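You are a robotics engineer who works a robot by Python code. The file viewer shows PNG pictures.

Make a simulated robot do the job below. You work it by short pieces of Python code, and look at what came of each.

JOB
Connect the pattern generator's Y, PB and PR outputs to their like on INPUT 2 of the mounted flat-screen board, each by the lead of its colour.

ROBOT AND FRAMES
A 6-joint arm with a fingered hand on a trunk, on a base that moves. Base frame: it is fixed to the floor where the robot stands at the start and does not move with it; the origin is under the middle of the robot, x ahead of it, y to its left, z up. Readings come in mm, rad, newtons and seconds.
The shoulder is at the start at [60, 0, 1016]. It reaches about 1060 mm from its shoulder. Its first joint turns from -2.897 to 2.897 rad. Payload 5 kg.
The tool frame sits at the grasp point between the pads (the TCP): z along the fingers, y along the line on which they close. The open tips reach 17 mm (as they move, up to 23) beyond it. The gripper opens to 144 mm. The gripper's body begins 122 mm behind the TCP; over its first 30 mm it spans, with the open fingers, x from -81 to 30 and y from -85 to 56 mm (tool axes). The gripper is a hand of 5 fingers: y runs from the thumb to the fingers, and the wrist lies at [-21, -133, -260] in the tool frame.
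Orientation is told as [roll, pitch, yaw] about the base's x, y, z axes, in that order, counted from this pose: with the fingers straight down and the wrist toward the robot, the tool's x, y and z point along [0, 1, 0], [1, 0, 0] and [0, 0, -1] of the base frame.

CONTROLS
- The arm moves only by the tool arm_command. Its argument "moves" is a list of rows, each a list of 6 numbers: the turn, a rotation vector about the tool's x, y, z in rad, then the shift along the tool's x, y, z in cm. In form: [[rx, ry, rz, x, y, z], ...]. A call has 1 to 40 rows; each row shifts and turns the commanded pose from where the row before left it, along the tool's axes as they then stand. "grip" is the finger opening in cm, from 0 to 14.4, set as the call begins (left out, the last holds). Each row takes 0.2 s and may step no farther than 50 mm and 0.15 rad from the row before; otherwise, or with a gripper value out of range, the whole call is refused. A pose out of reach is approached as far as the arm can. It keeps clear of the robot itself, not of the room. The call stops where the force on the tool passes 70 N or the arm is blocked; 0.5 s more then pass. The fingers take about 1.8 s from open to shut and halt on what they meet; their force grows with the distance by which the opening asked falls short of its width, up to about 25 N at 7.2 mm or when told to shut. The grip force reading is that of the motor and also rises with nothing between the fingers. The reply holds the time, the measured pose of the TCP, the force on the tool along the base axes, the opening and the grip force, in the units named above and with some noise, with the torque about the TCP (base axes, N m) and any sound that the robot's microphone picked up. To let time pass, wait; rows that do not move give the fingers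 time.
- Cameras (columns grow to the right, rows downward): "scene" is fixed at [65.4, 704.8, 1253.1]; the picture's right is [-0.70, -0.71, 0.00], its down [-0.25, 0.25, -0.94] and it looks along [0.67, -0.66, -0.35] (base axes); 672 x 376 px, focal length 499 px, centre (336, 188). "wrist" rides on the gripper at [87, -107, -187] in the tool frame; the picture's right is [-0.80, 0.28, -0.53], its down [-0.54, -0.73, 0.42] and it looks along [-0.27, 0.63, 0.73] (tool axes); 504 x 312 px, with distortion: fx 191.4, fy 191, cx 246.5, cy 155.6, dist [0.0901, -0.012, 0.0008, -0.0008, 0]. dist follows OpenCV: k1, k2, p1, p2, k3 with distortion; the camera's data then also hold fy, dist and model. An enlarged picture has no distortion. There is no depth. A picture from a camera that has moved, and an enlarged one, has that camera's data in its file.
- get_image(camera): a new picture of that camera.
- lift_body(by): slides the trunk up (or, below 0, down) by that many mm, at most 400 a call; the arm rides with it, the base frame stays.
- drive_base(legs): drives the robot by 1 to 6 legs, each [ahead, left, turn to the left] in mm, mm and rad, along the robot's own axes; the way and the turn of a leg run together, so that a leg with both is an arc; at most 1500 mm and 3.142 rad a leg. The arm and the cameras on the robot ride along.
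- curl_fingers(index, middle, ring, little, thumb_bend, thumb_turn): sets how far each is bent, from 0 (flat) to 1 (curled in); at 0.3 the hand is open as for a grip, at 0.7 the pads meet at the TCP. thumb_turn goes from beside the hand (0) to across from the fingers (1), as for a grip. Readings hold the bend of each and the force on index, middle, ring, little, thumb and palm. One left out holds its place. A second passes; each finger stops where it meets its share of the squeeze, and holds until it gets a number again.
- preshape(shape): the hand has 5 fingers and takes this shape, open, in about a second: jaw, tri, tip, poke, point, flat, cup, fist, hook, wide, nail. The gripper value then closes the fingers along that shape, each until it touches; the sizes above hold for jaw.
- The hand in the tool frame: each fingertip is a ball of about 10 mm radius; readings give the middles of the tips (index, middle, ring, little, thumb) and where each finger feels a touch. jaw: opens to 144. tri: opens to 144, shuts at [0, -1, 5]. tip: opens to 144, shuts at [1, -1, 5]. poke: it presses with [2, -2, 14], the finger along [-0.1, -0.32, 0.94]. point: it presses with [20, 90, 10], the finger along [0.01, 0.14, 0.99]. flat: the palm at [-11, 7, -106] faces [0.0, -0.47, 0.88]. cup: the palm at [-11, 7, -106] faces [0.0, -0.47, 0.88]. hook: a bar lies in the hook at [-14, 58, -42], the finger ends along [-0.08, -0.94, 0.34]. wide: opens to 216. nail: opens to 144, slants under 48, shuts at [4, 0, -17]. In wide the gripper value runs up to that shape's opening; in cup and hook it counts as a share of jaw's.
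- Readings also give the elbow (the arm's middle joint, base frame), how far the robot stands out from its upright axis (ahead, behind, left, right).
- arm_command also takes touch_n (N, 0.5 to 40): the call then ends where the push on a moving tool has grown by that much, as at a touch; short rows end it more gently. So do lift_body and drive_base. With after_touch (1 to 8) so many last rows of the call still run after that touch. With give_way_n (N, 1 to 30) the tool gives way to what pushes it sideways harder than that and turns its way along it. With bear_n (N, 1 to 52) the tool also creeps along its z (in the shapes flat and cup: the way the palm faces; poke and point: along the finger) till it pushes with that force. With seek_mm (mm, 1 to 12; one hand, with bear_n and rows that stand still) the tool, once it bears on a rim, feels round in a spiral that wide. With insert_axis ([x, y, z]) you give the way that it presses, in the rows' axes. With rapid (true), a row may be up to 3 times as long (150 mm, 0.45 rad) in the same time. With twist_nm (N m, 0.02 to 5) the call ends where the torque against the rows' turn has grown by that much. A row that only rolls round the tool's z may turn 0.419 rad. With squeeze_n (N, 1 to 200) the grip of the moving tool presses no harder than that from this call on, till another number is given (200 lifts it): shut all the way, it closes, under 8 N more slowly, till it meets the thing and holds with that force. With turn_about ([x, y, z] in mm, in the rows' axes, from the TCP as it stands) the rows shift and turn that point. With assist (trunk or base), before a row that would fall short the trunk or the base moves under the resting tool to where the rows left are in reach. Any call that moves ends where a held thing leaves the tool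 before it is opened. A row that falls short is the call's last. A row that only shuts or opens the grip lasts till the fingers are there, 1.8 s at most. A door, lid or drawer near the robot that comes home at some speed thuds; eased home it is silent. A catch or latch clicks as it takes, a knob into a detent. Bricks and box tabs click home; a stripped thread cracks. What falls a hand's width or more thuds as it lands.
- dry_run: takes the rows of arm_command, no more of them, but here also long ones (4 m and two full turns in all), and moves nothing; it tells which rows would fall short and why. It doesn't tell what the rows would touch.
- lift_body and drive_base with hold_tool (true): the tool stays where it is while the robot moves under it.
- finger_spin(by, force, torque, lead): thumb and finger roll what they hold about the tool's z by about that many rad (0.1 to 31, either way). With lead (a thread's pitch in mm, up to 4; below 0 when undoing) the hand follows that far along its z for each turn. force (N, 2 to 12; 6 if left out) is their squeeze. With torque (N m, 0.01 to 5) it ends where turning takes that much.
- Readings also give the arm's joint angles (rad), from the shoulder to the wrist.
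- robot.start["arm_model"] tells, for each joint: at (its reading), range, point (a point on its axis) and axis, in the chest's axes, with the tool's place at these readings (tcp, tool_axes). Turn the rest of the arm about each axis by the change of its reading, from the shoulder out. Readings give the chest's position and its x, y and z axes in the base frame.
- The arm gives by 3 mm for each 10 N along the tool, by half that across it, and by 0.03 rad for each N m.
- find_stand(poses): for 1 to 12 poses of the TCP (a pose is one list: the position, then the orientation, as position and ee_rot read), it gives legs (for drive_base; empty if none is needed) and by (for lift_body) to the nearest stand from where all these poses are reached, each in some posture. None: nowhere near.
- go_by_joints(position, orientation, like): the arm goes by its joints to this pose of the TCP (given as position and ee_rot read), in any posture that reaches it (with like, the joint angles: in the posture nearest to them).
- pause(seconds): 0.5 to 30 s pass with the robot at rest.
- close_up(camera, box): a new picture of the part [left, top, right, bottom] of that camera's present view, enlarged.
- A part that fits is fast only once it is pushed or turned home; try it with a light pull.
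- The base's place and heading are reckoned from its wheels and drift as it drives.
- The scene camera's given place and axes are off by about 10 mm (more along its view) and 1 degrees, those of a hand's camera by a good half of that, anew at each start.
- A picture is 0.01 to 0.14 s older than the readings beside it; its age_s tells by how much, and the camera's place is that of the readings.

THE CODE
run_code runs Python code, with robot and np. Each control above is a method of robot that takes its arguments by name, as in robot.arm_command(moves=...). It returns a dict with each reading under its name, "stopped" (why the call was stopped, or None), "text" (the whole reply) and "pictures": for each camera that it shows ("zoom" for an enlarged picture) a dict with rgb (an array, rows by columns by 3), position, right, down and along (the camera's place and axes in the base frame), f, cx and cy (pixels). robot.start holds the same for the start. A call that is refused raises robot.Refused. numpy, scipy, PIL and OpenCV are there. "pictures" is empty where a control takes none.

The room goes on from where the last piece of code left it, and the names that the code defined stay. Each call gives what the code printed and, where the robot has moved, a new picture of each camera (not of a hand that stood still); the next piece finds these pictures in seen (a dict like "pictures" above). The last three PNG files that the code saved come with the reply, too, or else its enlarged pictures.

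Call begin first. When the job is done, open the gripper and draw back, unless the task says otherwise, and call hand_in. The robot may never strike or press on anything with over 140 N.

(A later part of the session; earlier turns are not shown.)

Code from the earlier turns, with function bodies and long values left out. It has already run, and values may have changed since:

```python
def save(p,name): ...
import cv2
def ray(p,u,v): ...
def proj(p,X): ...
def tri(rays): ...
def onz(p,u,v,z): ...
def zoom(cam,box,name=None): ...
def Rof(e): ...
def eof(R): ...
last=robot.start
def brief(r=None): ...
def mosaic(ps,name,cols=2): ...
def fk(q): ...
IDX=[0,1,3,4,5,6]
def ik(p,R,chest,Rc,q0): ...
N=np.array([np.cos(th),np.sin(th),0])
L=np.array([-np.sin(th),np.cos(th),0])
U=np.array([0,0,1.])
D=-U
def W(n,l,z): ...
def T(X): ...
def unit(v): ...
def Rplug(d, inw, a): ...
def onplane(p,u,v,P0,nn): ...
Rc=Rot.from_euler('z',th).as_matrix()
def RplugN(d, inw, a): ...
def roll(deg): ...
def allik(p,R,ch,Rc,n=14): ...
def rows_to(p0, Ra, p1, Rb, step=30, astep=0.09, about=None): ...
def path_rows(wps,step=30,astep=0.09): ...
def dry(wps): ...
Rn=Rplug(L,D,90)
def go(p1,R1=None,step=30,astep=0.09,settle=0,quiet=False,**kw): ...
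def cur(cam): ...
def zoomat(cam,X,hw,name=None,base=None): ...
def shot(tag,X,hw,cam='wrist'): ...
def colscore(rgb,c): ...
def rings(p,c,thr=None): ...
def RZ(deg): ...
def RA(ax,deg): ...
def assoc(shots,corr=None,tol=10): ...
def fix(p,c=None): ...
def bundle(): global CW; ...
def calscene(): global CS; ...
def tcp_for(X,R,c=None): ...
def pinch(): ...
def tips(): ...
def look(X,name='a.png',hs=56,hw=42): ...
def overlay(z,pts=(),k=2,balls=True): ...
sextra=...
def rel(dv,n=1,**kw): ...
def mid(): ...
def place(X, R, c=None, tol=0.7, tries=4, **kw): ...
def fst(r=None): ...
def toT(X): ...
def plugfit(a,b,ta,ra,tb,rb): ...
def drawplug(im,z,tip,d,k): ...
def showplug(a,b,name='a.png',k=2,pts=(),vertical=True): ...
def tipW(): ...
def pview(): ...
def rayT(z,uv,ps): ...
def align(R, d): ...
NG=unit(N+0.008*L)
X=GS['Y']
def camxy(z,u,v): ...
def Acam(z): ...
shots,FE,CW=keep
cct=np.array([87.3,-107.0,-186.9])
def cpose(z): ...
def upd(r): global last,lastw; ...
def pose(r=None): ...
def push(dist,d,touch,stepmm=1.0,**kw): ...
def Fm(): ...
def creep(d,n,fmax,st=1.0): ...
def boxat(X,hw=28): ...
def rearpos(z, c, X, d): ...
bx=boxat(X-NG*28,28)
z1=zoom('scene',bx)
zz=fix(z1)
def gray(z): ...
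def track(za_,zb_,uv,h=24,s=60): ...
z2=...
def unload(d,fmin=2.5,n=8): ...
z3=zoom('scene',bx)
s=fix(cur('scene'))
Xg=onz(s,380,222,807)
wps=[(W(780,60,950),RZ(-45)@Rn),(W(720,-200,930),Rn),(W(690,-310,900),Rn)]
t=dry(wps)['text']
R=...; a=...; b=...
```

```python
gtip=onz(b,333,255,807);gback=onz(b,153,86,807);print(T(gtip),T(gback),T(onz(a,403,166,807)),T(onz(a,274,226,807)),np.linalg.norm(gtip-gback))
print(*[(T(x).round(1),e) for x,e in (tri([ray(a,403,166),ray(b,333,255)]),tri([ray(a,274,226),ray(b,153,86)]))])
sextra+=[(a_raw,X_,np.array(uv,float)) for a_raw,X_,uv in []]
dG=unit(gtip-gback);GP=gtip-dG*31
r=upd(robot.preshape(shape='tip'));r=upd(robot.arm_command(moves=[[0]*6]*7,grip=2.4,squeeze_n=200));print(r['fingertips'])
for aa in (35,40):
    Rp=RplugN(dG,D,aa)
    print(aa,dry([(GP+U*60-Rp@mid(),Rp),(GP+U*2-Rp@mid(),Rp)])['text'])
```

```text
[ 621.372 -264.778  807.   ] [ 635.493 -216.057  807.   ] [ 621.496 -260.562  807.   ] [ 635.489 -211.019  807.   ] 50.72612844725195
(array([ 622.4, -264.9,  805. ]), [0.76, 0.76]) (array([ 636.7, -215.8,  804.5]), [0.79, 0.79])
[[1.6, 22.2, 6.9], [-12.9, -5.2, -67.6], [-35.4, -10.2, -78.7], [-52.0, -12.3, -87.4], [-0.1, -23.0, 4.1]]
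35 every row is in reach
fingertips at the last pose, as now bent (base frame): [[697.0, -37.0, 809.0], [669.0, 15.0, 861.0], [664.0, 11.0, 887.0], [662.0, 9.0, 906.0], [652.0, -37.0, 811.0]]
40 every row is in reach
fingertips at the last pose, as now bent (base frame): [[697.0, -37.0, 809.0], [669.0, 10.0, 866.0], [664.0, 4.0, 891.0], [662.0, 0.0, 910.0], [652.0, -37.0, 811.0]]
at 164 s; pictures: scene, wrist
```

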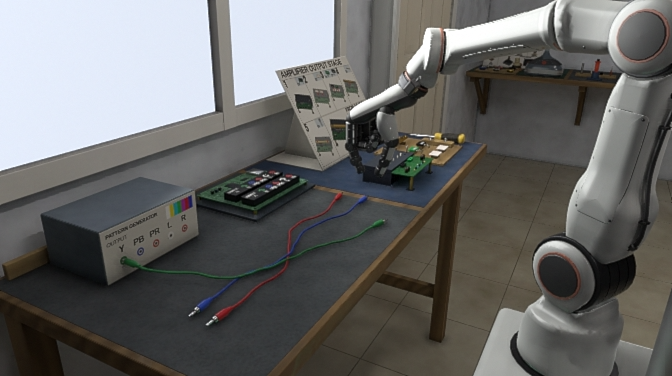

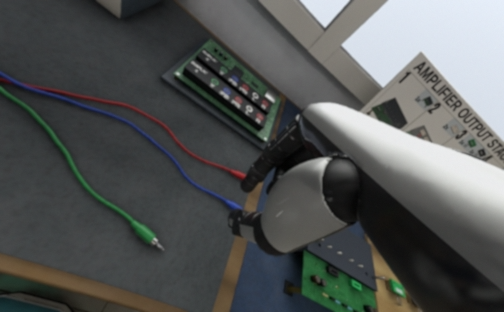

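```python
gtip=W(622.4,-264.9,805.5);gback=W(636.7,-215.8,805.5);dG=unit(gtip-gback);GP=gtip-dG*31
Rp=RplugN(dG,D,35)
go(GP+U*80-Rp@mid(),Rp,step=20,astep=0.08)
place(GP+U*35,Rp,tol=1.5,tries=2,step=15)
a=fix(zoomat('scene',GP+U*60+L*80,100,base=fix(cur('scene'))));b=fix(zoomat('wrist',GP,42,base=fix(cur('wrist'))))
mosaic([overlay(a,[gtip,gback],1),overlay(b,[gtip,gback],1)],'a.png')
```

```text
at [ 635.7 -233.4  890.4] err 3.9 aerr 0.005 F [ 0.8 -0.5 -0.3] gap 24.5 q [-0.39 -0.2   2.27 -1.62  1.53  0.38] stop None
placed [ 631.4 -234.3  838. ] err [-0.3 -0.9  2.5] aerr 0.006 F [-0.4 -0.4  0. ] q [-0.4  -0.13  2.33 -1.64  1.48  0.53]
at 169 s; pictures: scene, wrist, a.png
```

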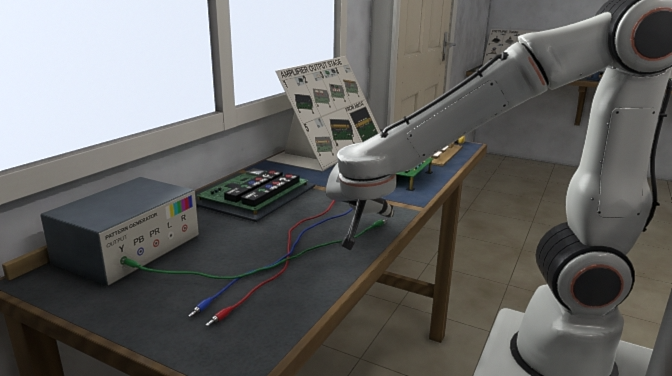

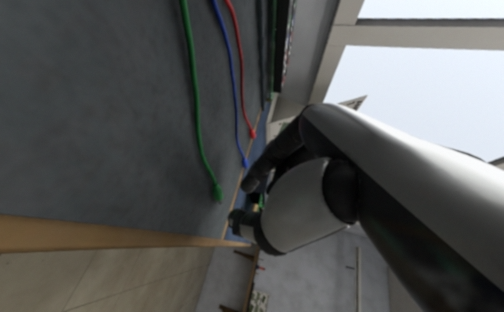

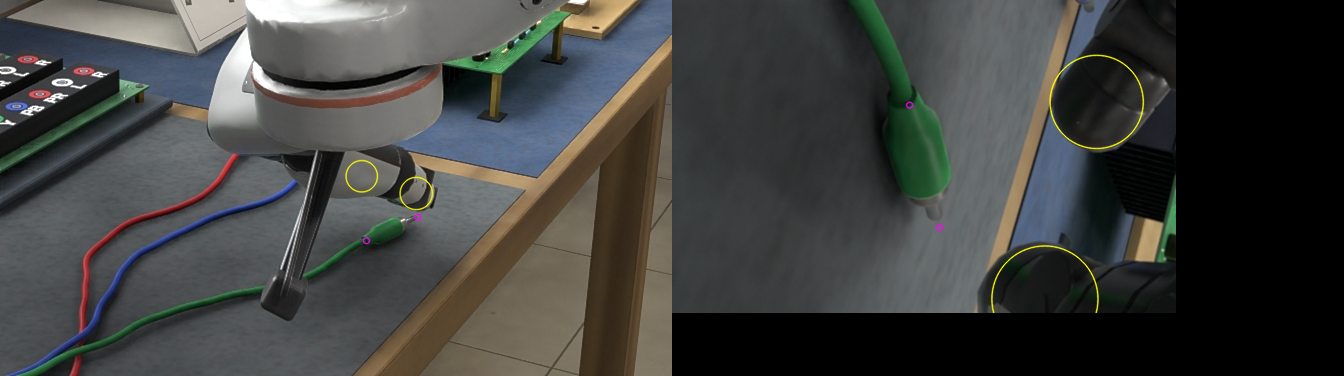

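```python
rel(D*20+N*1.0+L*0.3,n=5,settle=3);fst()
r=rel(D*12,n=12,touch_n=2.0);upd(robot.pause(seconds=0.5));fst()
a,b=look(GP,hs=40)
mosaic([overlay(a,[gtip,gback],1),overlay(b,[gtip,gback],1)],'a.png')
```

```text
at [ 634.2 -231.6  823.1] F [ 0.3 -0.1 -0.2] gap 24.5 ff [0.1, 0.0, 0.1, 0.0, 0.1, 0.1] stop None {}
  tips (array([ 654.2, -242.3,  817.9]), array([ 611.2, -228.5,  820.8])) f [1.6, 22.2, 6.9] [-0.1, -23.0, 4.1] touch None ff [0.1, 0.0, 0.1, 0.0, 0.1, 0.1] gap 24.5 gf 0.1 F [ 0.3 -0.1 -0.2] stop None
at [ 632.4 -230.6  813.6] F [-0.5  0.6  2. ] gap 24.5 ff [1.7, 0.0, 0.0, 0.1, 0.2, 0.0] stop stopped in row 12: the force on the tool changed by as much as was asked; the commanded pose now lies on the row's line, as far along as the tool got {}
  tips (array([ 652.8, -241.4,  810. ]), array([ 610. , -227.8,  812. ])) f [0.2, 22.7, 5.9] [-0.9, -22.2, 3.7] touch [[3.7, 25.2, 18.5], None, None, None, [4.0, -27.6, 17.8]] ff [1.0, 0.0, 0.1, 0.0, 0.8, 0.0] gap 24.5 gf 0.0 F [ 0.5 -0.1  1.8] stop None
at 174 s; pictures: scene, wrist, a.png
```

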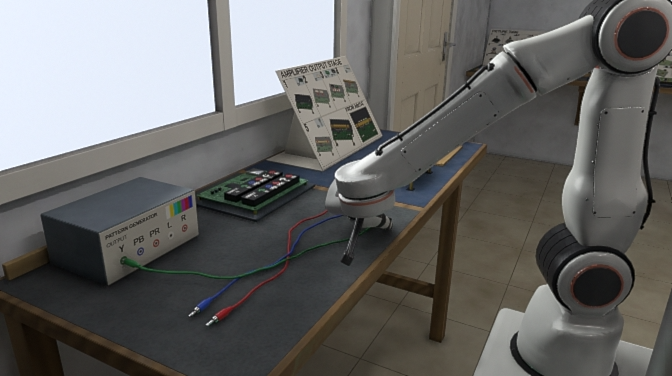

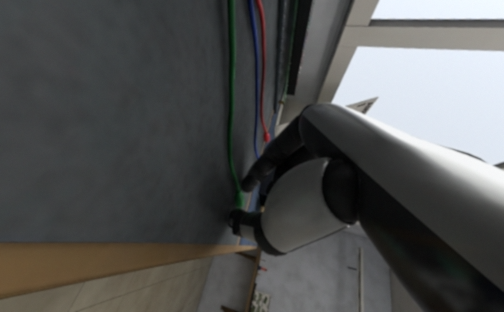

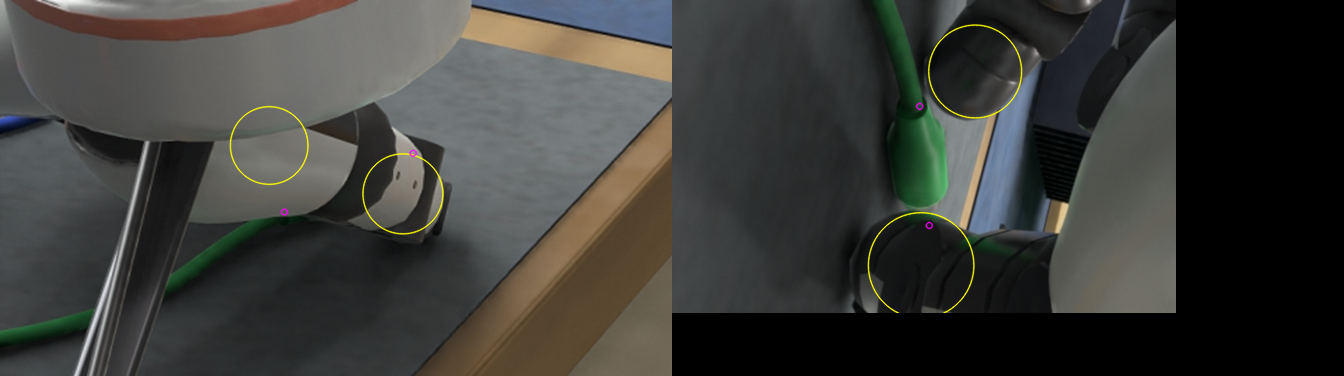

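```python
def tvec(v): return [float(x) for x in pose()[1].T@unit(v)]
r=upd(robot.arm_command(moves=[[0]*6]*6,grip=0,squeeze_n=5,bear_n=3,insert_axis=tvec(D)));fst()
a,b0=look(GP,hs=40)
r=rel(U*8,n=4,settle=3);fst()
a,b=look(GP,hs=40)
mosaic([b0,b,a],'a.png',3)
```

```text
tips (array([ 643.4, -238.5,  809.2]), array([ 619.9, -230.5,  812.5])) f [2.5, 11.4, 6.8] [0.3, -13.4, 3.8] touch [[5.0, 9.8, 13.1], None, None, None, [4.4, -6.4, 6.8]] ff [7.9, 0.0, 0.1, 0.0, 4.0, 0.1] gap 3.4 gf 5.3 F [ 1.8 -0.5  4. ] stop None
at [ 635.2 -230.   820.5] F [ 0.2 -0.1  0.7] gap 2.3 ff [0.8, 0.0, 0.1, 0.1, 1.0, 0.0] stop None {}
  tips (array([ 642.1, -235.4,  815.6]), array([ 623.8, -228. ,  817.4])) f [2.1, 8.1, 5.6] [1.8, -11.5, 2.9] touch [[4.2, 1.5, 7.0], None, None, None, [4.8, -3.5, 6.7]] ff [0.8, 0.0, 0.1, 0.1, 1.0, 0.0] gap 2.3 gf 3.3 F [ 0.2 -0.1  0.7] stop None
at 178 s; pictures: scene, wrist
```

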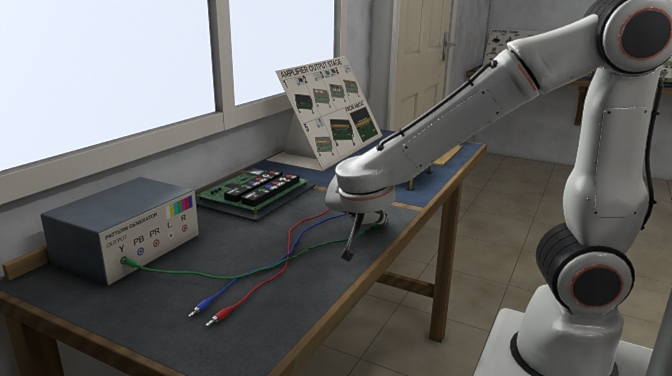

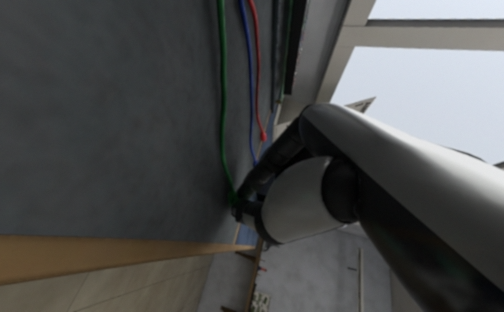

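```python
mosaic([b0,b,a],'c.png',3)
```

```text
at 178 s; pictures: none, as the robot has not moved
```

```python
import os
print(os.getcwd(),[f for f in os.listdir('.') if len(f)<8])
mosaic([b0,b,a],'a.png',3)
```

```text
/workdir/runs/start0 ['.link', '.new', 'a.png', '.mark', 'c.png', '.shown', 'pics', 'b.png']
at 178 s; pictures: none, as the robot has not moved
```

```python
mosaic([b0,b,a],'a.png',2)
```

```text
at 178 s; pictures: a.png
```

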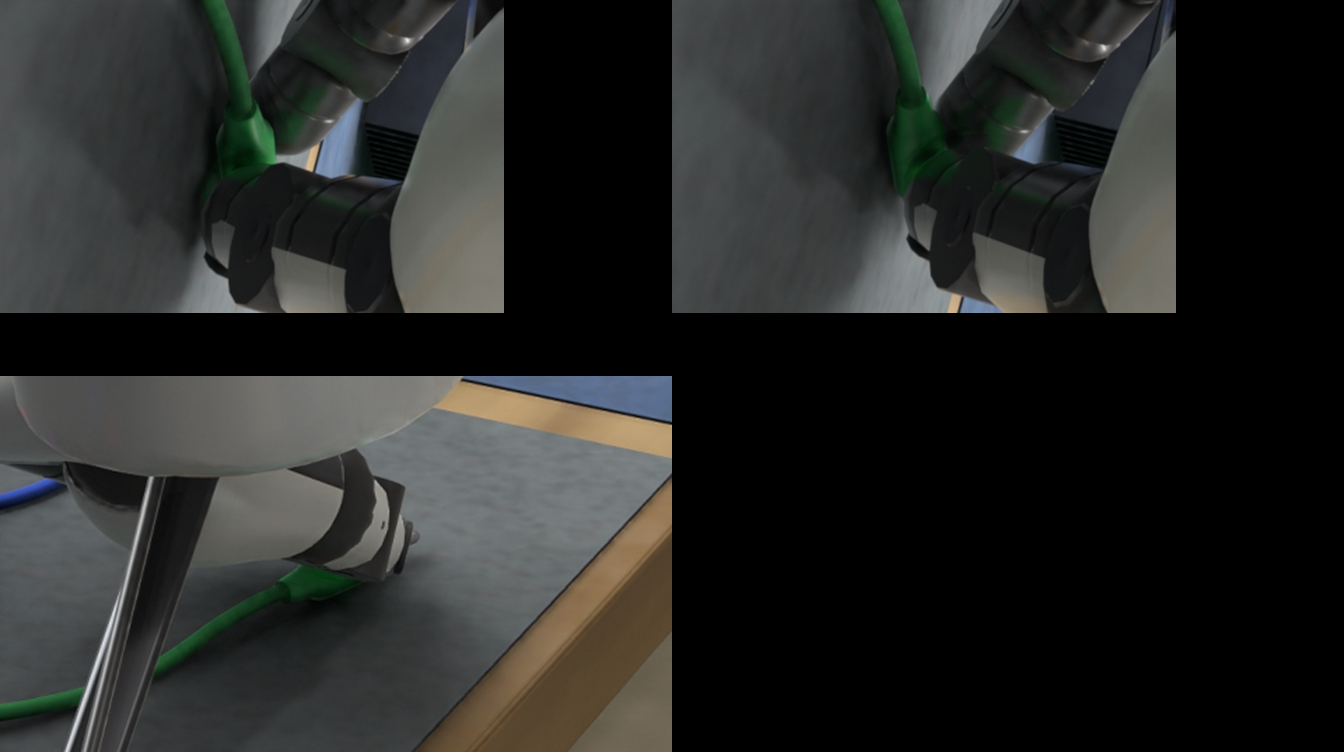

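```python
r=upd(robot.arm_command(moves=[[0]*6]*4,grip=2.6,squeeze_n=200))
rel(U*60,n=4)
def hdir(deg): return N*np.cos(np.radians(deg))+L*np.sin(np.radians(deg))
CAGE=np.array([4,-1.3,-9.2])
def tp(X,R,c=CAGE): return X-R@c,R
tests={'pick g':tp(GP,Rplug(dG,D,90)),'pick b':tp(W(715,-320,806),Rplug(hdir(-95),D,90)),'pick b2':tp(W(720,-220,806),Rplug(hdir(-110),D,90)),
 'pick -n':tp(W(640,-150,806),Rplug(hdir(-150),D,90)),
 'Y h30':tp(W(957,-194,864),Rplug(D,hdir(30),75)),'PR h30':tp(W(957,-250,864),Rplug(D,hdir(30),75)),
 'Y h-65':tp(W(957,-194,864),Rplug(D,hdir(-65),75))}
for zc in [900,1050,1170]:
  ch=np.array([211.8,-76.7,zc])
  for k,(p,R) in tests.items():
    print(zc,k,T(p+R@np.array([-21,-133,-260])).round(),[np.round(x[IDX],2).tolist() for x in allik(p,R,ch,Rc,12)])
```

```text
at [ 632.  -231.5  879.5] F [ 0.2 -1.   0.3] gap 27.7 ff [0.1, 0.1, 0.0, 0.0, 0.0, 0.1] stop None {}
900 pick g [ 765. -248. 1056.] [[0.21, 0.35, 1.72, -0.69, 2.12, 2.48], [0.21, 0.35, 1.72, -2.36, -2.12, 0.8]]
900 pick b [ 848. -307. 1057.] [[0.27, 0.61, 1.32, -2.39, -2.33, 0.68], [0.27, 0.61, 1.32, -0.98, 2.33, 2.1]]
900 pick b2 [ 852. -242. 1057.] [[0.17, 0.58, 1.37, -0.73, 2.3, 2.47], [0.17, 0.58, 1.37, -2.19, -2.3, 1.01]]
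900 pick -n [ 728. -252. 1057.] [[0.23, 0.26, 1.84, -2.11, -1.84, 1.26]]
900 Y h30 [ 819. -426.  953.] [[0.46, 0.77, 1.33, 0.76, 1.86, 2.18], [0.46, 0.77, 1.33, -1.2, -1.86, 0.22]]
900 PR h30 [ 819. -482.  953.] [[0.54, 0.85, 1.19, 0.67, 1.97, 2.17], [0.54, 0.85, 1.19, -1.18, -1.97, 0.31]]
900 Y h-65 [738. -36. 953.] [[-0.2, 0.43, 1.9, 1.27, -0.93, -1.85], [-0.2, 0.43, 1.9, -2.37, 0.93, 0.8]]
1050 pick g [ 765. -248. 1056.] [[0.21, 0.58, 1.8, -2.58, -1.69, 0.57], [0.21, 0.58, 1.8, -0.47, 1.69, 2.68]]
1050 pick b [ 848. -307. 1057.] [[0.27, 0.8, 1.41, -2.64, -1.91, 0.47], [0.27, 0.8, 1.41, -0.73, 1.91, 2.38]]
1050 pick b2 [ 852. -242. 1057.] [[0.17, 0.77, 1.46, -2.43, -1.88, 0.74], [0.17, 0.77, 1.46, -0.49, 1.88, 2.68]]
1050 pick -n [ 728. -252. 1057.] [[0.23, 0.5, 1.93, -2.24, -1.46, 0.95]]
1050 Y h30 [ 819. -426.  953.] [[0.46, 1.01, 1.31, -1.22, -1.79, -0.03], [0.46, 1.01, 1.31, 0.81, 1.79, 1.99]]
1050 PR h30 [ 819. -482.  953.] [[0.54, 1.09, 1.16, -1.22, -1.89, 0.07], [0.54, 1.09, 1.16, 0.71, 1.89, 2.0]]
1050 Y h-65 [738. -36. 953.] [[-0.2, 0.73, 1.87, -2.62, 1.13, 1.03], [-0.2, 0.73, 1.87, 1.14, -1.13, -1.5]]
1170 pick g [ 765. -248. 1056.] [[0.21, 0.82, 1.76, -0.36, 1.43, 2.77], [0.21, 0.82, 1.76, -2.68, -1.43, 0.45]]
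1170 pick b [ 848. -307. 1057.] [[0.27, 1.01, 1.37, -0.62, 1.68, 2.5], [0.27, 1.01, 1.37, -2.74, -1.68, 0.38]]
1170 pick b2 [ 852. -242. 1057.] [[0.17, 0.99, 1.41, -0.39, 1.65, 2.77], [0.17, 0.99, 1.41, -2.53, -1.65, 0.62]]
1170 pick -n [ 728. -252. 1057.] [[0.23, 0.76, 1.88, -2.27, -1.22, 0.75]]
1170 Y h30 [ 819. -426.  953.] [[0.46, 1.27, 1.16, -1.22, -1.77, -0.15], [0.46, 1.27, 1.16, 0.83, 1.76, 1.9]]
1170 PR h30 [ 819. -482.  953.] [[0.54, 1.34, 1.0, -1.24, -1.86, -0.03], [0.54, 1.34, 1.0, 0.73, 1.86, 1.93]]
1170 Y h-65 [738. -36. 953.] [[-0.2, 1.02, 1.75, 1.11, -1.27, -1.32], [-0.2, 1.02, 1.75, -2.73, 1.27, 1.12]]
at 181 s; pictures: scene, wrist
```

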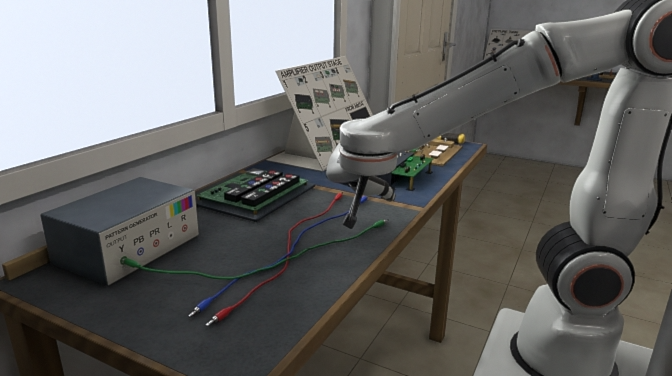

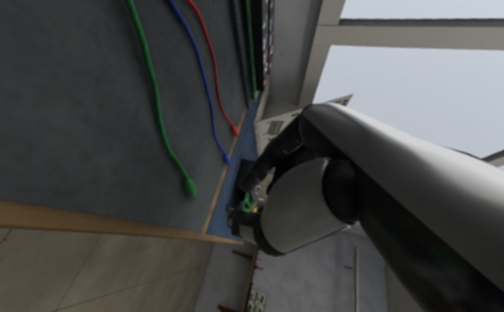

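```python
def safe_go(wps,**kw):
    ok=True
    for p,R in wps:
        t=dry([(p,R)])['text']
        if not t.startswith('every'): print('NOT OK',t.split('\n')[0]);return False
        go(p,R,**kw)
        if last['stopped']: return False
    return True
def Ryaw(deg,a=90): return Rplug(hdir(deg),D,a)   # tool x along hdir(deg); 90 = natural, 0 = generator
ok=safe_go([(W(720,-170,930),Ryaw(50)),(W(720,-170,930),Ryaw(0))])
if ok:
    r=upd(robot.preshape(shape='nail'))
    r=upd(robot.lift_body(by=180,hold_tool=True));print(r['joint angles'],r['chest position'])
    ok=safe_go([(W(690,-190,910),Ryaw(-55)),(W(650,-200,880),Ryaw(-106))],grip=2.4)
    upd(robot.pause(seconds=0.5))
    a,b=look(GP,hs=40)
```

```text
at [ 721.3 -171.2  930.3] err 1.8 aerr 0.003 F [ 0.1 -0.3 -0.1] gap 27.7 q [-0.1  -0.23  1.96 -0.86  1.17  0.68] stop None
at [ 721.1 -169.6  930.1] err 1.2 aerr 0.005 F [-0.3  0.7 -0.2] gap 27.7 q [-0.22  0.06  1.67 -1.25  1.92  1.22] stop None
[-0.218, 0.194, 0.0, 1.958, -1.096, 1.466, 1.677] [213.9, -76.6, 1044.4]
at [ 691.7 -190.7  911.6] err 2.4 aerr 0.005 F [0.3 0.9 0.2] gap 25.2 q [-0.07  0.41  1.71 -0.94  1.94  2.06] stop None
at [ 648.7 -202.4  879.3] err 2.8 aerr 0.007 F [-0.7 -0.6 -0.2] gap 24.4 q [ 0.15  0.45  1.74 -0.55  1.94  2.62] stop None
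at 196 s; pictures: scene, wrist, a.png
```

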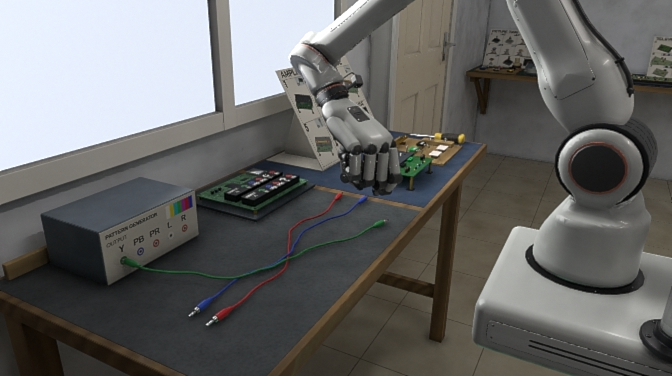

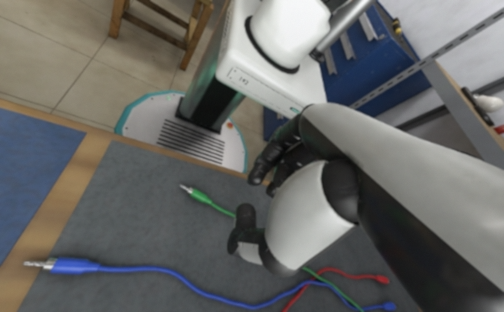

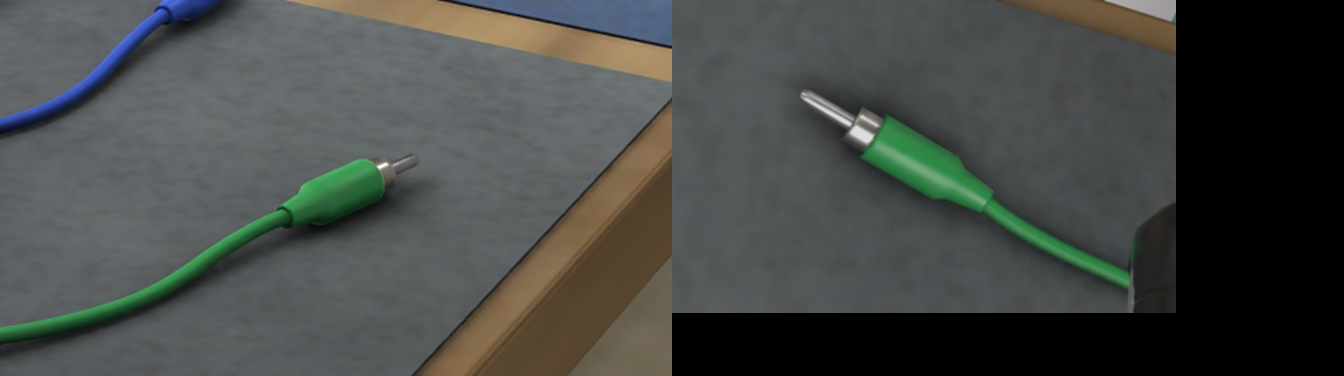

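```python
def lying(a,b,ta,ra,tb,rb,z=806):
    t1,e1=tri([ray(a,*ta),ray(b,*tb)]);r1,e2=tri([ray(a,*ra),ray(b,*rb)])
    t2=onz(b,*tb,z);r2=onz(b,*rb,z)
    print('tri',T(t1).round(1),e1,T(r1).round(1),e2,'wrist',T(t2).round(1),T(r2).round(1),'len',np.linalg.norm(t2-r2).round(1),'scene',T(onz(a,*ta,z)).round(1),T(onz(a,*ra,z)).round(1))
    return t2,r2
gtip,gback=lying(a,b,(417,159),(285,217),(131,93),(316,201))
dG=unit(gtip-gback);GP=(gtip+gback)/2-dG*8.5
Rp=Rplug(dG,D,80)
print(dry([(GP+U*30-Rp@mid(),Rp),(GP+U*2-Rp@mid(),Rp)])['text'].split('\n')[0])
go(GP+U*35-Rp@mid(),Rp,step=20);place(GP+U*13,Rp,step=10,tol=1,tries=3)
a,b=look(GP,hs=40)
mosaic([overlay(a,[gtip,gback],1),overlay(b,[gtip,gback],1)],'a.png')
```

```text
tri [ 621.8 -265.6  803.5] [0.39, 0.39] [ 637.  -216.2  803.7] [0.43, 0.43] wrist [ 623.1 -266.   806. ] [ 638.1 -216.9  806. ] len 51.3 scene [ 619.5 -260.9  806. ] [ 634.7 -212.1  806. ]
every row is in reach
at [ 631.7 -231.1  827.2] err 3.6 aerr 0.008 F [-1.1  0.6 -0.6] gap 24.4 q [ 0.13  0.54  1.78 -0.6   1.81  2.81] stop None
placed [ 634.5 -232.8  819.3] err [-1.4 -0.5 -0.3] aerr 0.008 F [-0.3 -0.1  0.1] q [ 0.13  0.59  1.77 -0.58  1.75  2.84]
at 200 s; pictures: scene, wrist, a.png
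```

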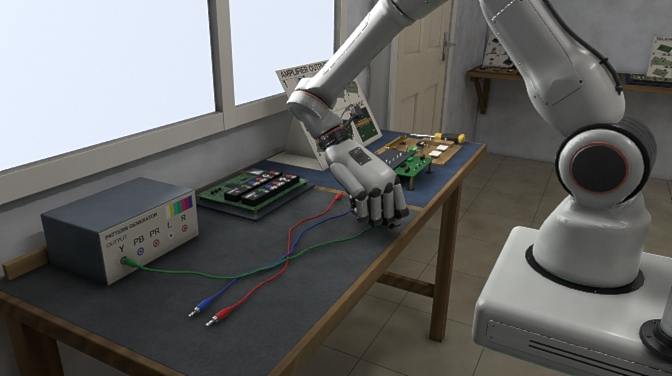

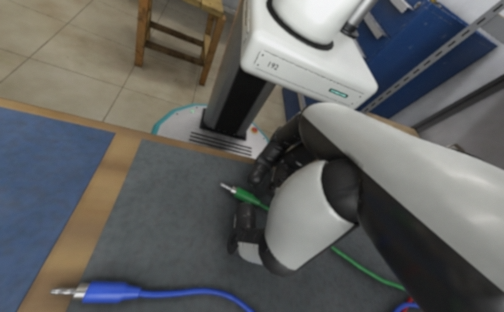

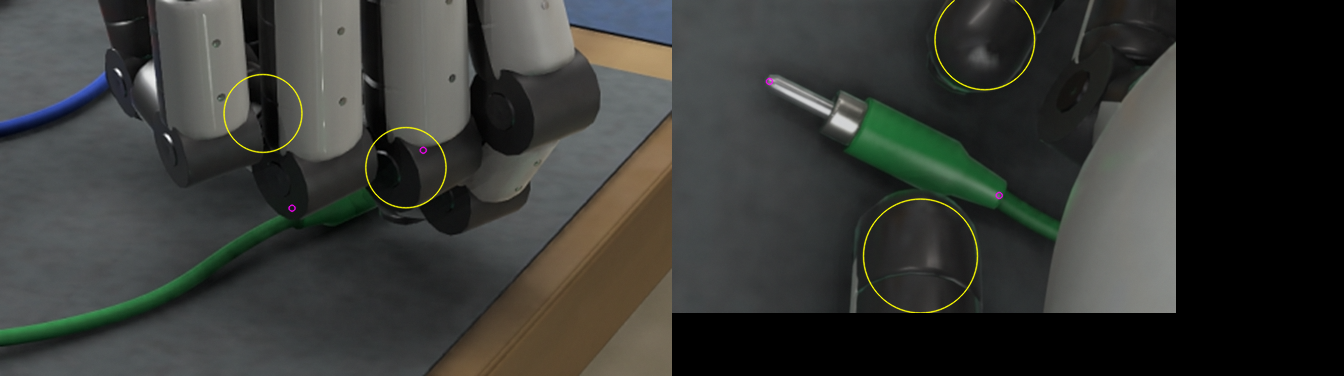

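```python
def nailgrab(sq=14):
    rel(D*3,n=2)
    upd(robot.arm_command(moves=[[0]*6]*6,bear_n=3,insert_axis=tvec(D)));fst()
    upd(robot.arm_command(moves=[[0]*6]*6,grip=0,squeeze_n=5,bear_n=3,insert_axis=tvec(D)));fst()
    _,b0=look(GP,hs=40)
    rel(U*10,n=3,settle=3);fst()
    _,b1=look(GP,hs=40)
    if last['stopped'] or last['finger forces'][0]<1.2: mosaic([b0,b1],'a.png');return False
    upd(robot.arm_command(moves=[[0]*6]*4,grip=0,squeeze_n=9))
    upd(robot.arm_command(moves=[[0]*6]*5,grip=0,squeeze_n=sq));upd(robot.pause(seconds=1));fst()
    a,b2=look(GP,hs=40)
    mosaic([b0,b1,b2,a],'a.png');return True
print(nailgrab(14))
```

```text
at [ 633.9 -231.3  799. ] F [ 0.3 -0.5 -0.1] gap 24.4 ff [0.0, 0.0, 0.0, 0.0, 0.0, 0.0] stop None {}
  tips (array([ 612. , -225.7,  811.1]), array([ 657.3, -238.9,  810.5])) f [3.5, 23.3, -16.4] [2.9, -23.8, -16.3] touch [None, None, None, None, [-1.2, -14.9, -5.9]] ff [0.0, 0.1, 0.1, 0.1, 1.8, 0.0] gap 24.7 gf 0.1 F [-0.2 -0.2  0.3] stop None
  tips (array([ 622. , -231.2,  809.3]), array([ 648.3, -236.8,  810.1])) f [5.0, 11.4, -16.2] [3.0, -15.4, -17.5] touch [[4.0, 2.3, -14.4], None, None, None, [1.5, -7.0, -13.0]] ff [4.0, 0.1, 0.0, 0.1, 5.1, 0.0] gap 4.8 gf 4.7 F [-0.4 -0.4  2.2] stop None
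at [ 634.4 -233.8  800.5] F [-0.1  0.2  0.2] gap 3.9 ff [3.6, 0.0, 0.0, 0.0, 3.8, 0.0] stop None {}
  tips (array([ 622.9, -232.6,  817.4]), array([ 649.2, -238.2,  818.2])) f [5.0, 11.4, -16.2] [3.0, -15.4, -17.5] touch [[3.4, 3.3, -12.2], None, None, None, [2.5, -6.7, -14.0]] ff [3.6, 0.0, 0.0, 0.0, 3.8, 0.0] gap 3.9 gf 4.8 F [-0.1  0.2  0.2] stop None
  tips (array([ 624.8, -233. ,  816.1]), array([ 648.2, -237.4,  818.5])) f [4.6, 9.5, -14.9] [2.5, -14.2, -17.9] touch [[2.8, 2.7, -12.2], None, None, None, [3.5, -5.9, -12.2]] ff [11.4, 0.0, 0.0, 0.0, 11.4, 0.0] gap 1.3 gf 13.8 F [ 0.2  0.3 -0.3] stop None
True
at 209 s; pictures: scene, wrist, a.png
```

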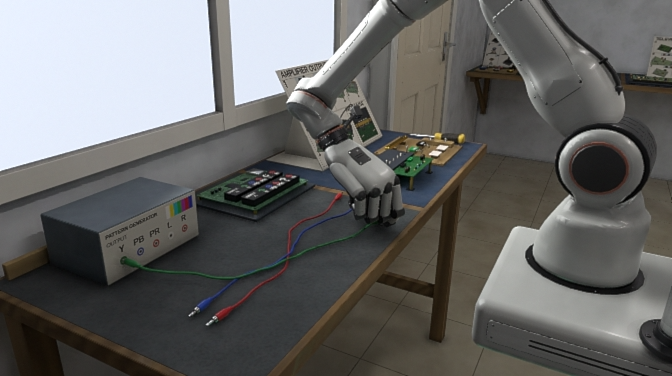

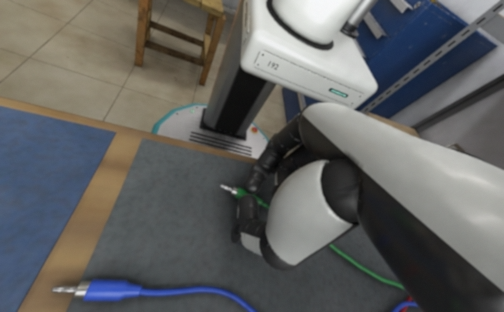

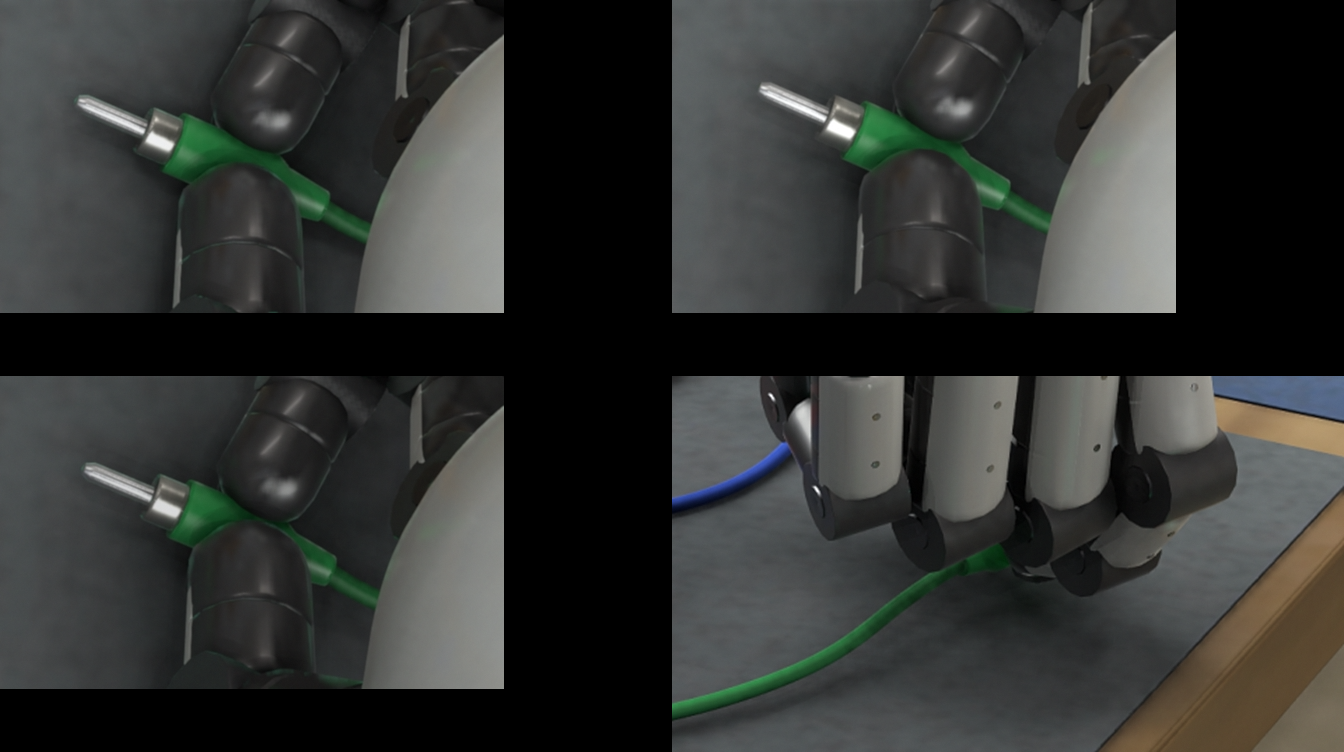

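```python
ptip=np.array([37,-1.5,-2.]);pdir=unit([0.975,-0.03,0.22])
views=[]
rel(U*25+N*10+L*10,n=3)
R1=pose()[1]
Rb=Rplug(D,hdir(30),77)
Rmid=Rplug(D,hdir(65),77)
ok=safe_go([(W(720,-180,890)-R1@CAGE,R1),(W(790,-170,930)-Rmid@CAGE,Rmid)],step=15,astep=0.06,settle=2)
ims=[]
if ok:
    ims+=pview()
    ok=safe_go([(W(850,-190,930)-Rb@CAGE,Rb)],step=15,astep=0.06,settle=3)
    ims+=pview()
    mosaic(ims,'a.png')
fst()
```

```text
at [ 643.1 -223.8  825.6] F [-0.5 -0.3 -1. ] gap 1.3 ff [11.2, 0.0, 0.0, 0.0, 11.3, 0.0] stop None {}
at [ 721.7 -175.7  881.3] err 3.0 aerr 0.003 F [1.1 0.7 0.3] gap 1.3 q [ 0.02  0.67  1.4  -0.73  2.17  2.71] stop None
at [ 790.6 -161.   931.7] err 2.4 aerr 0.007 F [ 0.3 -0.1 -0.4] gap 1.2 q [ 0.49  0.88  1.37 -0.12  2.59  1.34] stop None
at [ 858.4 -182.4  933.7] err 2.5 aerr 0.008 F [ 0.   0.2 -0.3] gap 1.2 q [0.54 0.67 1.75 0.74 1.86 1.83] stop None
  tips (array([ 840.1, -181.9,  932.7]), array([ 848.9, -203.9,  934.4])) f [4.6, 9.5, -14.9] [3.6, -13.9, -18.6] touch [[2.5, 1.9, -11.1], None, None, None, [2.7, -6.5, -12.7]] ff [13.0, 0.0, 0.0, 0.0, 12.6, 0.1] gap 1.2 gf 14.2 F [ 0.   0.2 -0.3] stop None
at 221 s; pictures: scene, wrist, a.png
```

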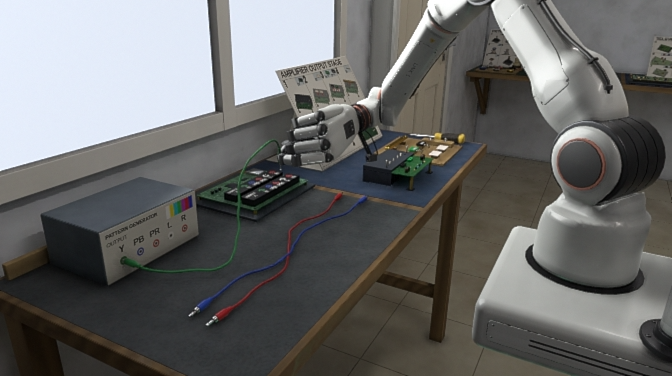

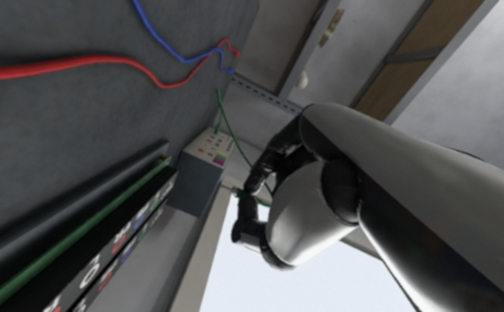

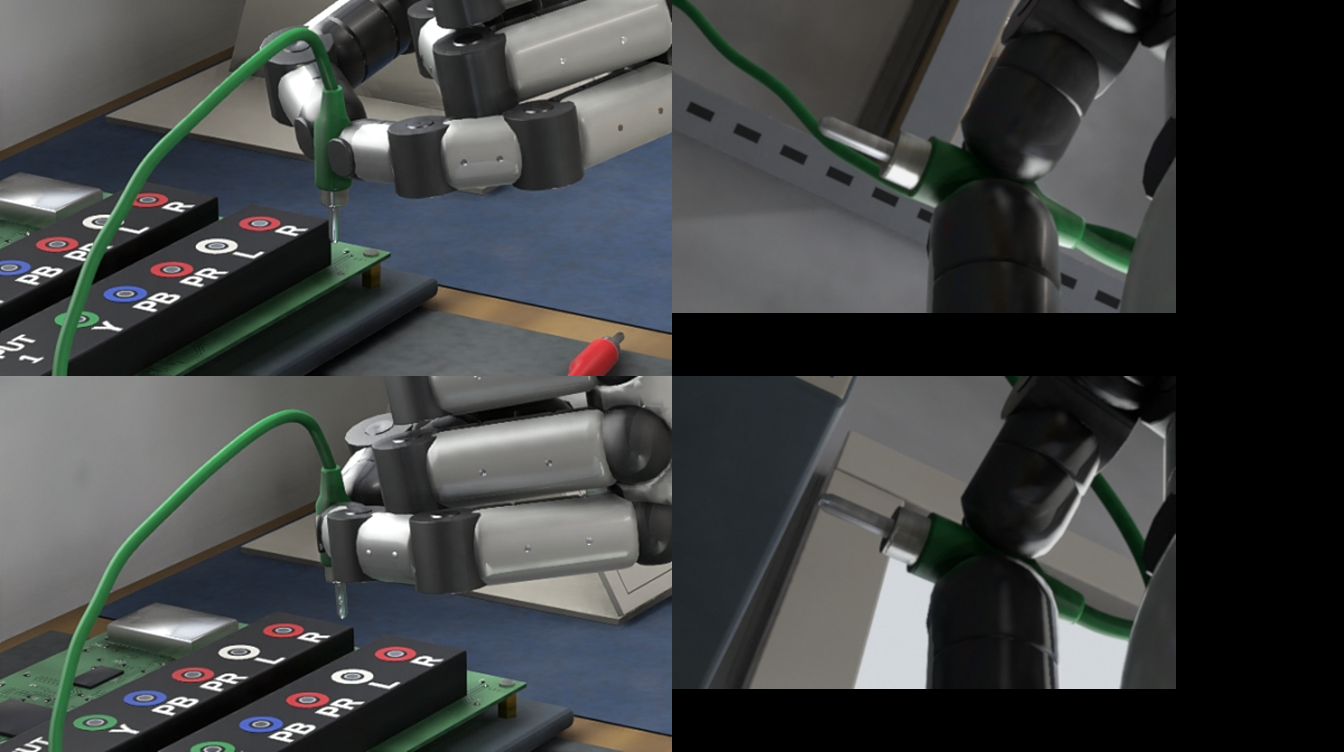

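```python
def fitviews(picks,vs=None):
    vs=vs or views[-len(picks):];Ts=[];Rs=[]
    for (a,b,_),(ta,ra,tb,rb) in zip(vs,picks):
        ps=cpose(b)
        if ta: x,e=tri([rayT(a,ta,ps),rayT(b,tb,ps)]);Ts.append(x);print('tip',x.round(1),e[0],end=' ')
        if ra: y,e=tri([rayT(a,ra,ps),rayT(b,rb,ps)]);Rs.append(y);print('rear',y.round(1),e[0],end=' ')
        if ta and ra: print('dir',unit(x-y),np.linalg.norm(x-y).round(1),end='')
        print()
    return np.mean(Ts,0),unit(np.mean(Ts,0)-np.mean(Rs,0))
ptip,pdir=fitviews([((335,244),(329,88),(150,124),(409,235)),((343,243),(329,92),(148,127),(409,233))])
print(ptip,pdir,np.degrees(np.arcsin(pdir[2])))
BS={k:FE['2'+k][0] for k in('Y','PB','PR')}
for hd in(30,45):
  for lean in(0,5):
    h=hdir(hd);Rb=RA(np.cross(U,h),lean)@align(Rplug(D,h,80),D)
    p=BS['Y']+D*8-Rb@ptip
    print(hd,lean,'cam',T(p+Rb@cct).round(),'wrist',T(p+Rb@np.array([-21,-133,-260])).round(),'thumb base',T(p+Rb@np.array([34,-50,-80])).round(),'dir',T(Rb@pdir))
```

```text
tip [36.9 -4.  -3.4] 0.18 rear [-15.5  -0.3 -11.2] 0.12 dir [ 0.987 -0.071  0.146] 53.1
tip [37.1 -4.7 -3.3] 0.3 rear [-14.4  -0.8 -12.6] 0.28 dir [ 0.981 -0.075  0.177] 52.4
[36.964 -4.379 -3.397] [ 0.984 -0.073  0.162] 9.309658334508129
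30 0 cam [ 844. -376.  805.] wrist [ 814. -434.  921.] thumb base [ 915. -272.  844.] dir [ 0.  0. -1.]
30 5 cam [ 842. -377.  822.] wrist [ 821. -429.  942.] thumb base [ 916. -272.  851.] dir [-0.075 -0.044 -0.996]
45 0 cam [ 895. -399.  805.] wrist [ 880. -463.  921.] thumb base [ 937. -280.  844.] dir [-0.  0. -1.]
45 5 cam [ 893. -401.  822.] wrist [ 887. -456.  942.] thumb base [ 938. -279.  851.] dir [-0.062 -0.062 -0.996]
at 221 s; pictures: none, as the robot has not moved
```

```python
def Rboard(hd=30,lean=6):
    h=hdir(hd);return RA(np.cross(U,hdir(hd+15)),lean)@align(Rplug(D,h,80),D)
Rb=Rboard();X=BS['Y']
print(T(X+D*8-Rb@ptip+Rb@cct))
print(dry([(X+U*60-Rb@ptip,Rb),(X+D*10-Rb@ptip,Rb)])['text'].split('\n')[0])
go(X+U*60-Rb@ptip,Rb,step=15,astep=0.06)
place(X+U*35,Rb,c=ptip,step=8,tol=1,tries=2)
upd(robot.pause(seconds=0.5))
a,b=look(X+U*20,hs=36,hw=40)
showplug(a,b,pts=[X,X+U*35])
```

```text
[ 842.372 -377.55   826.902]
every row is in reach
at [ 967.2 -185.6  935.3] err 0.4 aerr 0.007 F [-1.1  0.2 -0.3] gap 1.2 q [0.46 0.89 1.33 0.79 1.85 2.09] stop None
placed [ 958.3 -194.7  875.3] err [-1.4  0.4 -0.1] aerr 0.006 F [ 0.  -0.3 -0. ] q [0.46 0.93 1.33 0.8  1.83 2.06]
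at 226 s; pictures: scene, wrist, a.png
```

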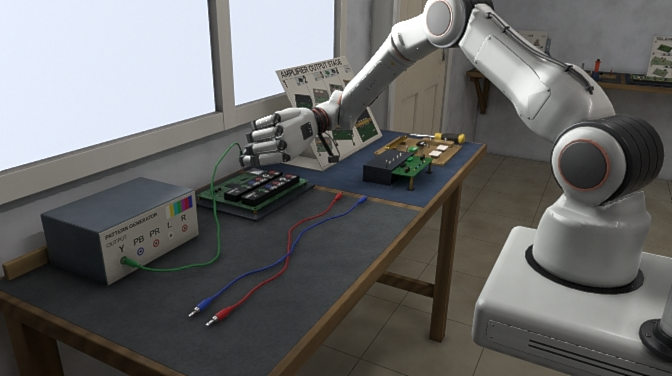

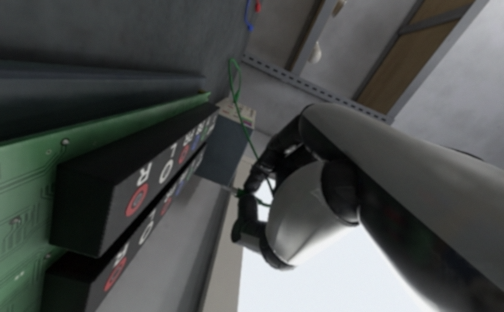

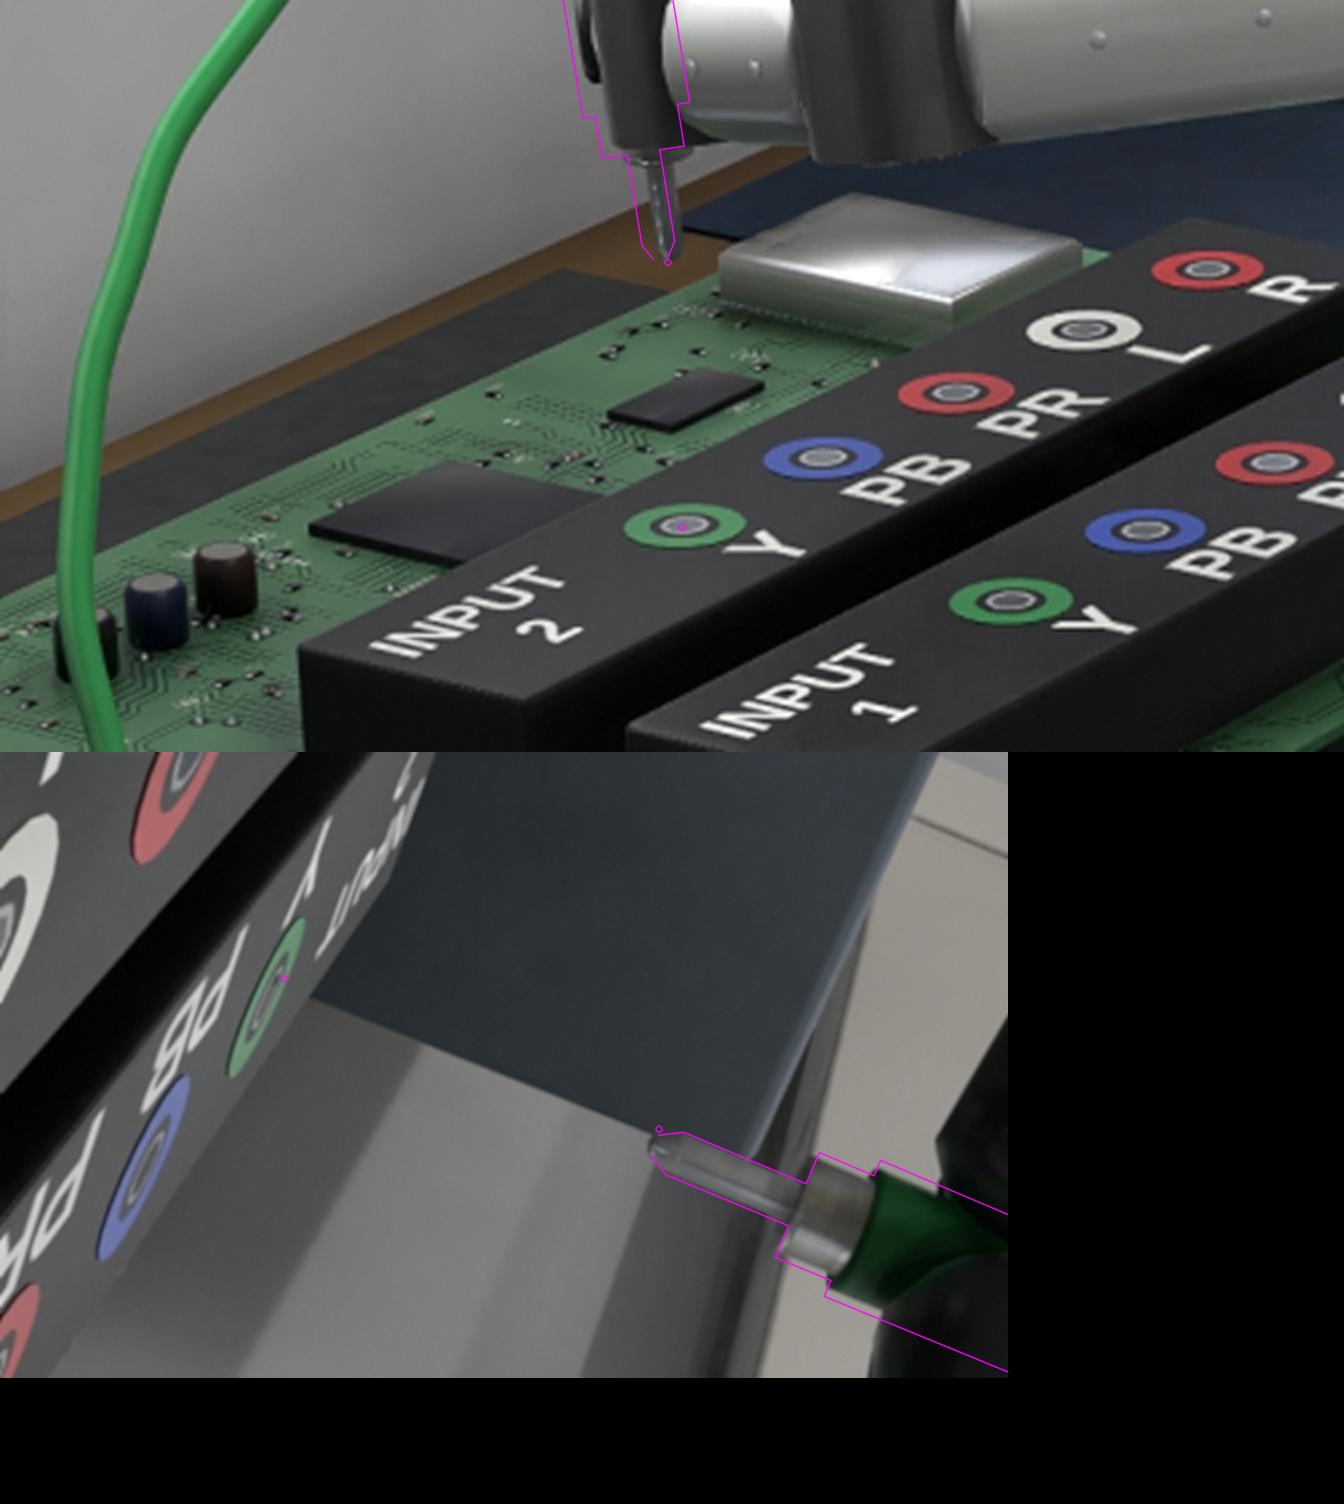

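```python
def offset(a,b,X,sa,ta,sb,tb,k=2):
    rs=[]
    for z,s,t in((a,sa,ta),(b,sb,tb)):
        o,d=ray(z,*(np.array(s)/k));sh=X-(o+d*((X-o)@d))
        o2,d2=ray(z,*(np.array(t)/k));rs.append((o2+sh,d2))
    P,e=tri(rs);print('tip - socket',T(P-X).round(2),e,'by readings',T(tipW()-X).round(1));return P-X
off=offset(a,b,X,(684,525),(667,262),(267,997-752),(652,1141-752))
rel(U*14-off,n=5,settle=3,touch_n=4)
a,b=look(X+U*8,hs=28,hw=30)
mosaic([overlay(a,[],2,False),overlay(b,[],2,False)],'a.png',1)
```

```text
tip - socket [-0.36  1.03 35.34] [0.23, 0.23] by readings [ 1.4 -0.4 35.2]
at [ 966.7 -186.3  887.2] F [ 0.1 -0.3 -0.1] gap 1.2 ff [12.9, 0.0, 0.0, 0.0, 12.9, 0.1] stop None {}
at 227 s; pictures: scene, wrist, a.png
```

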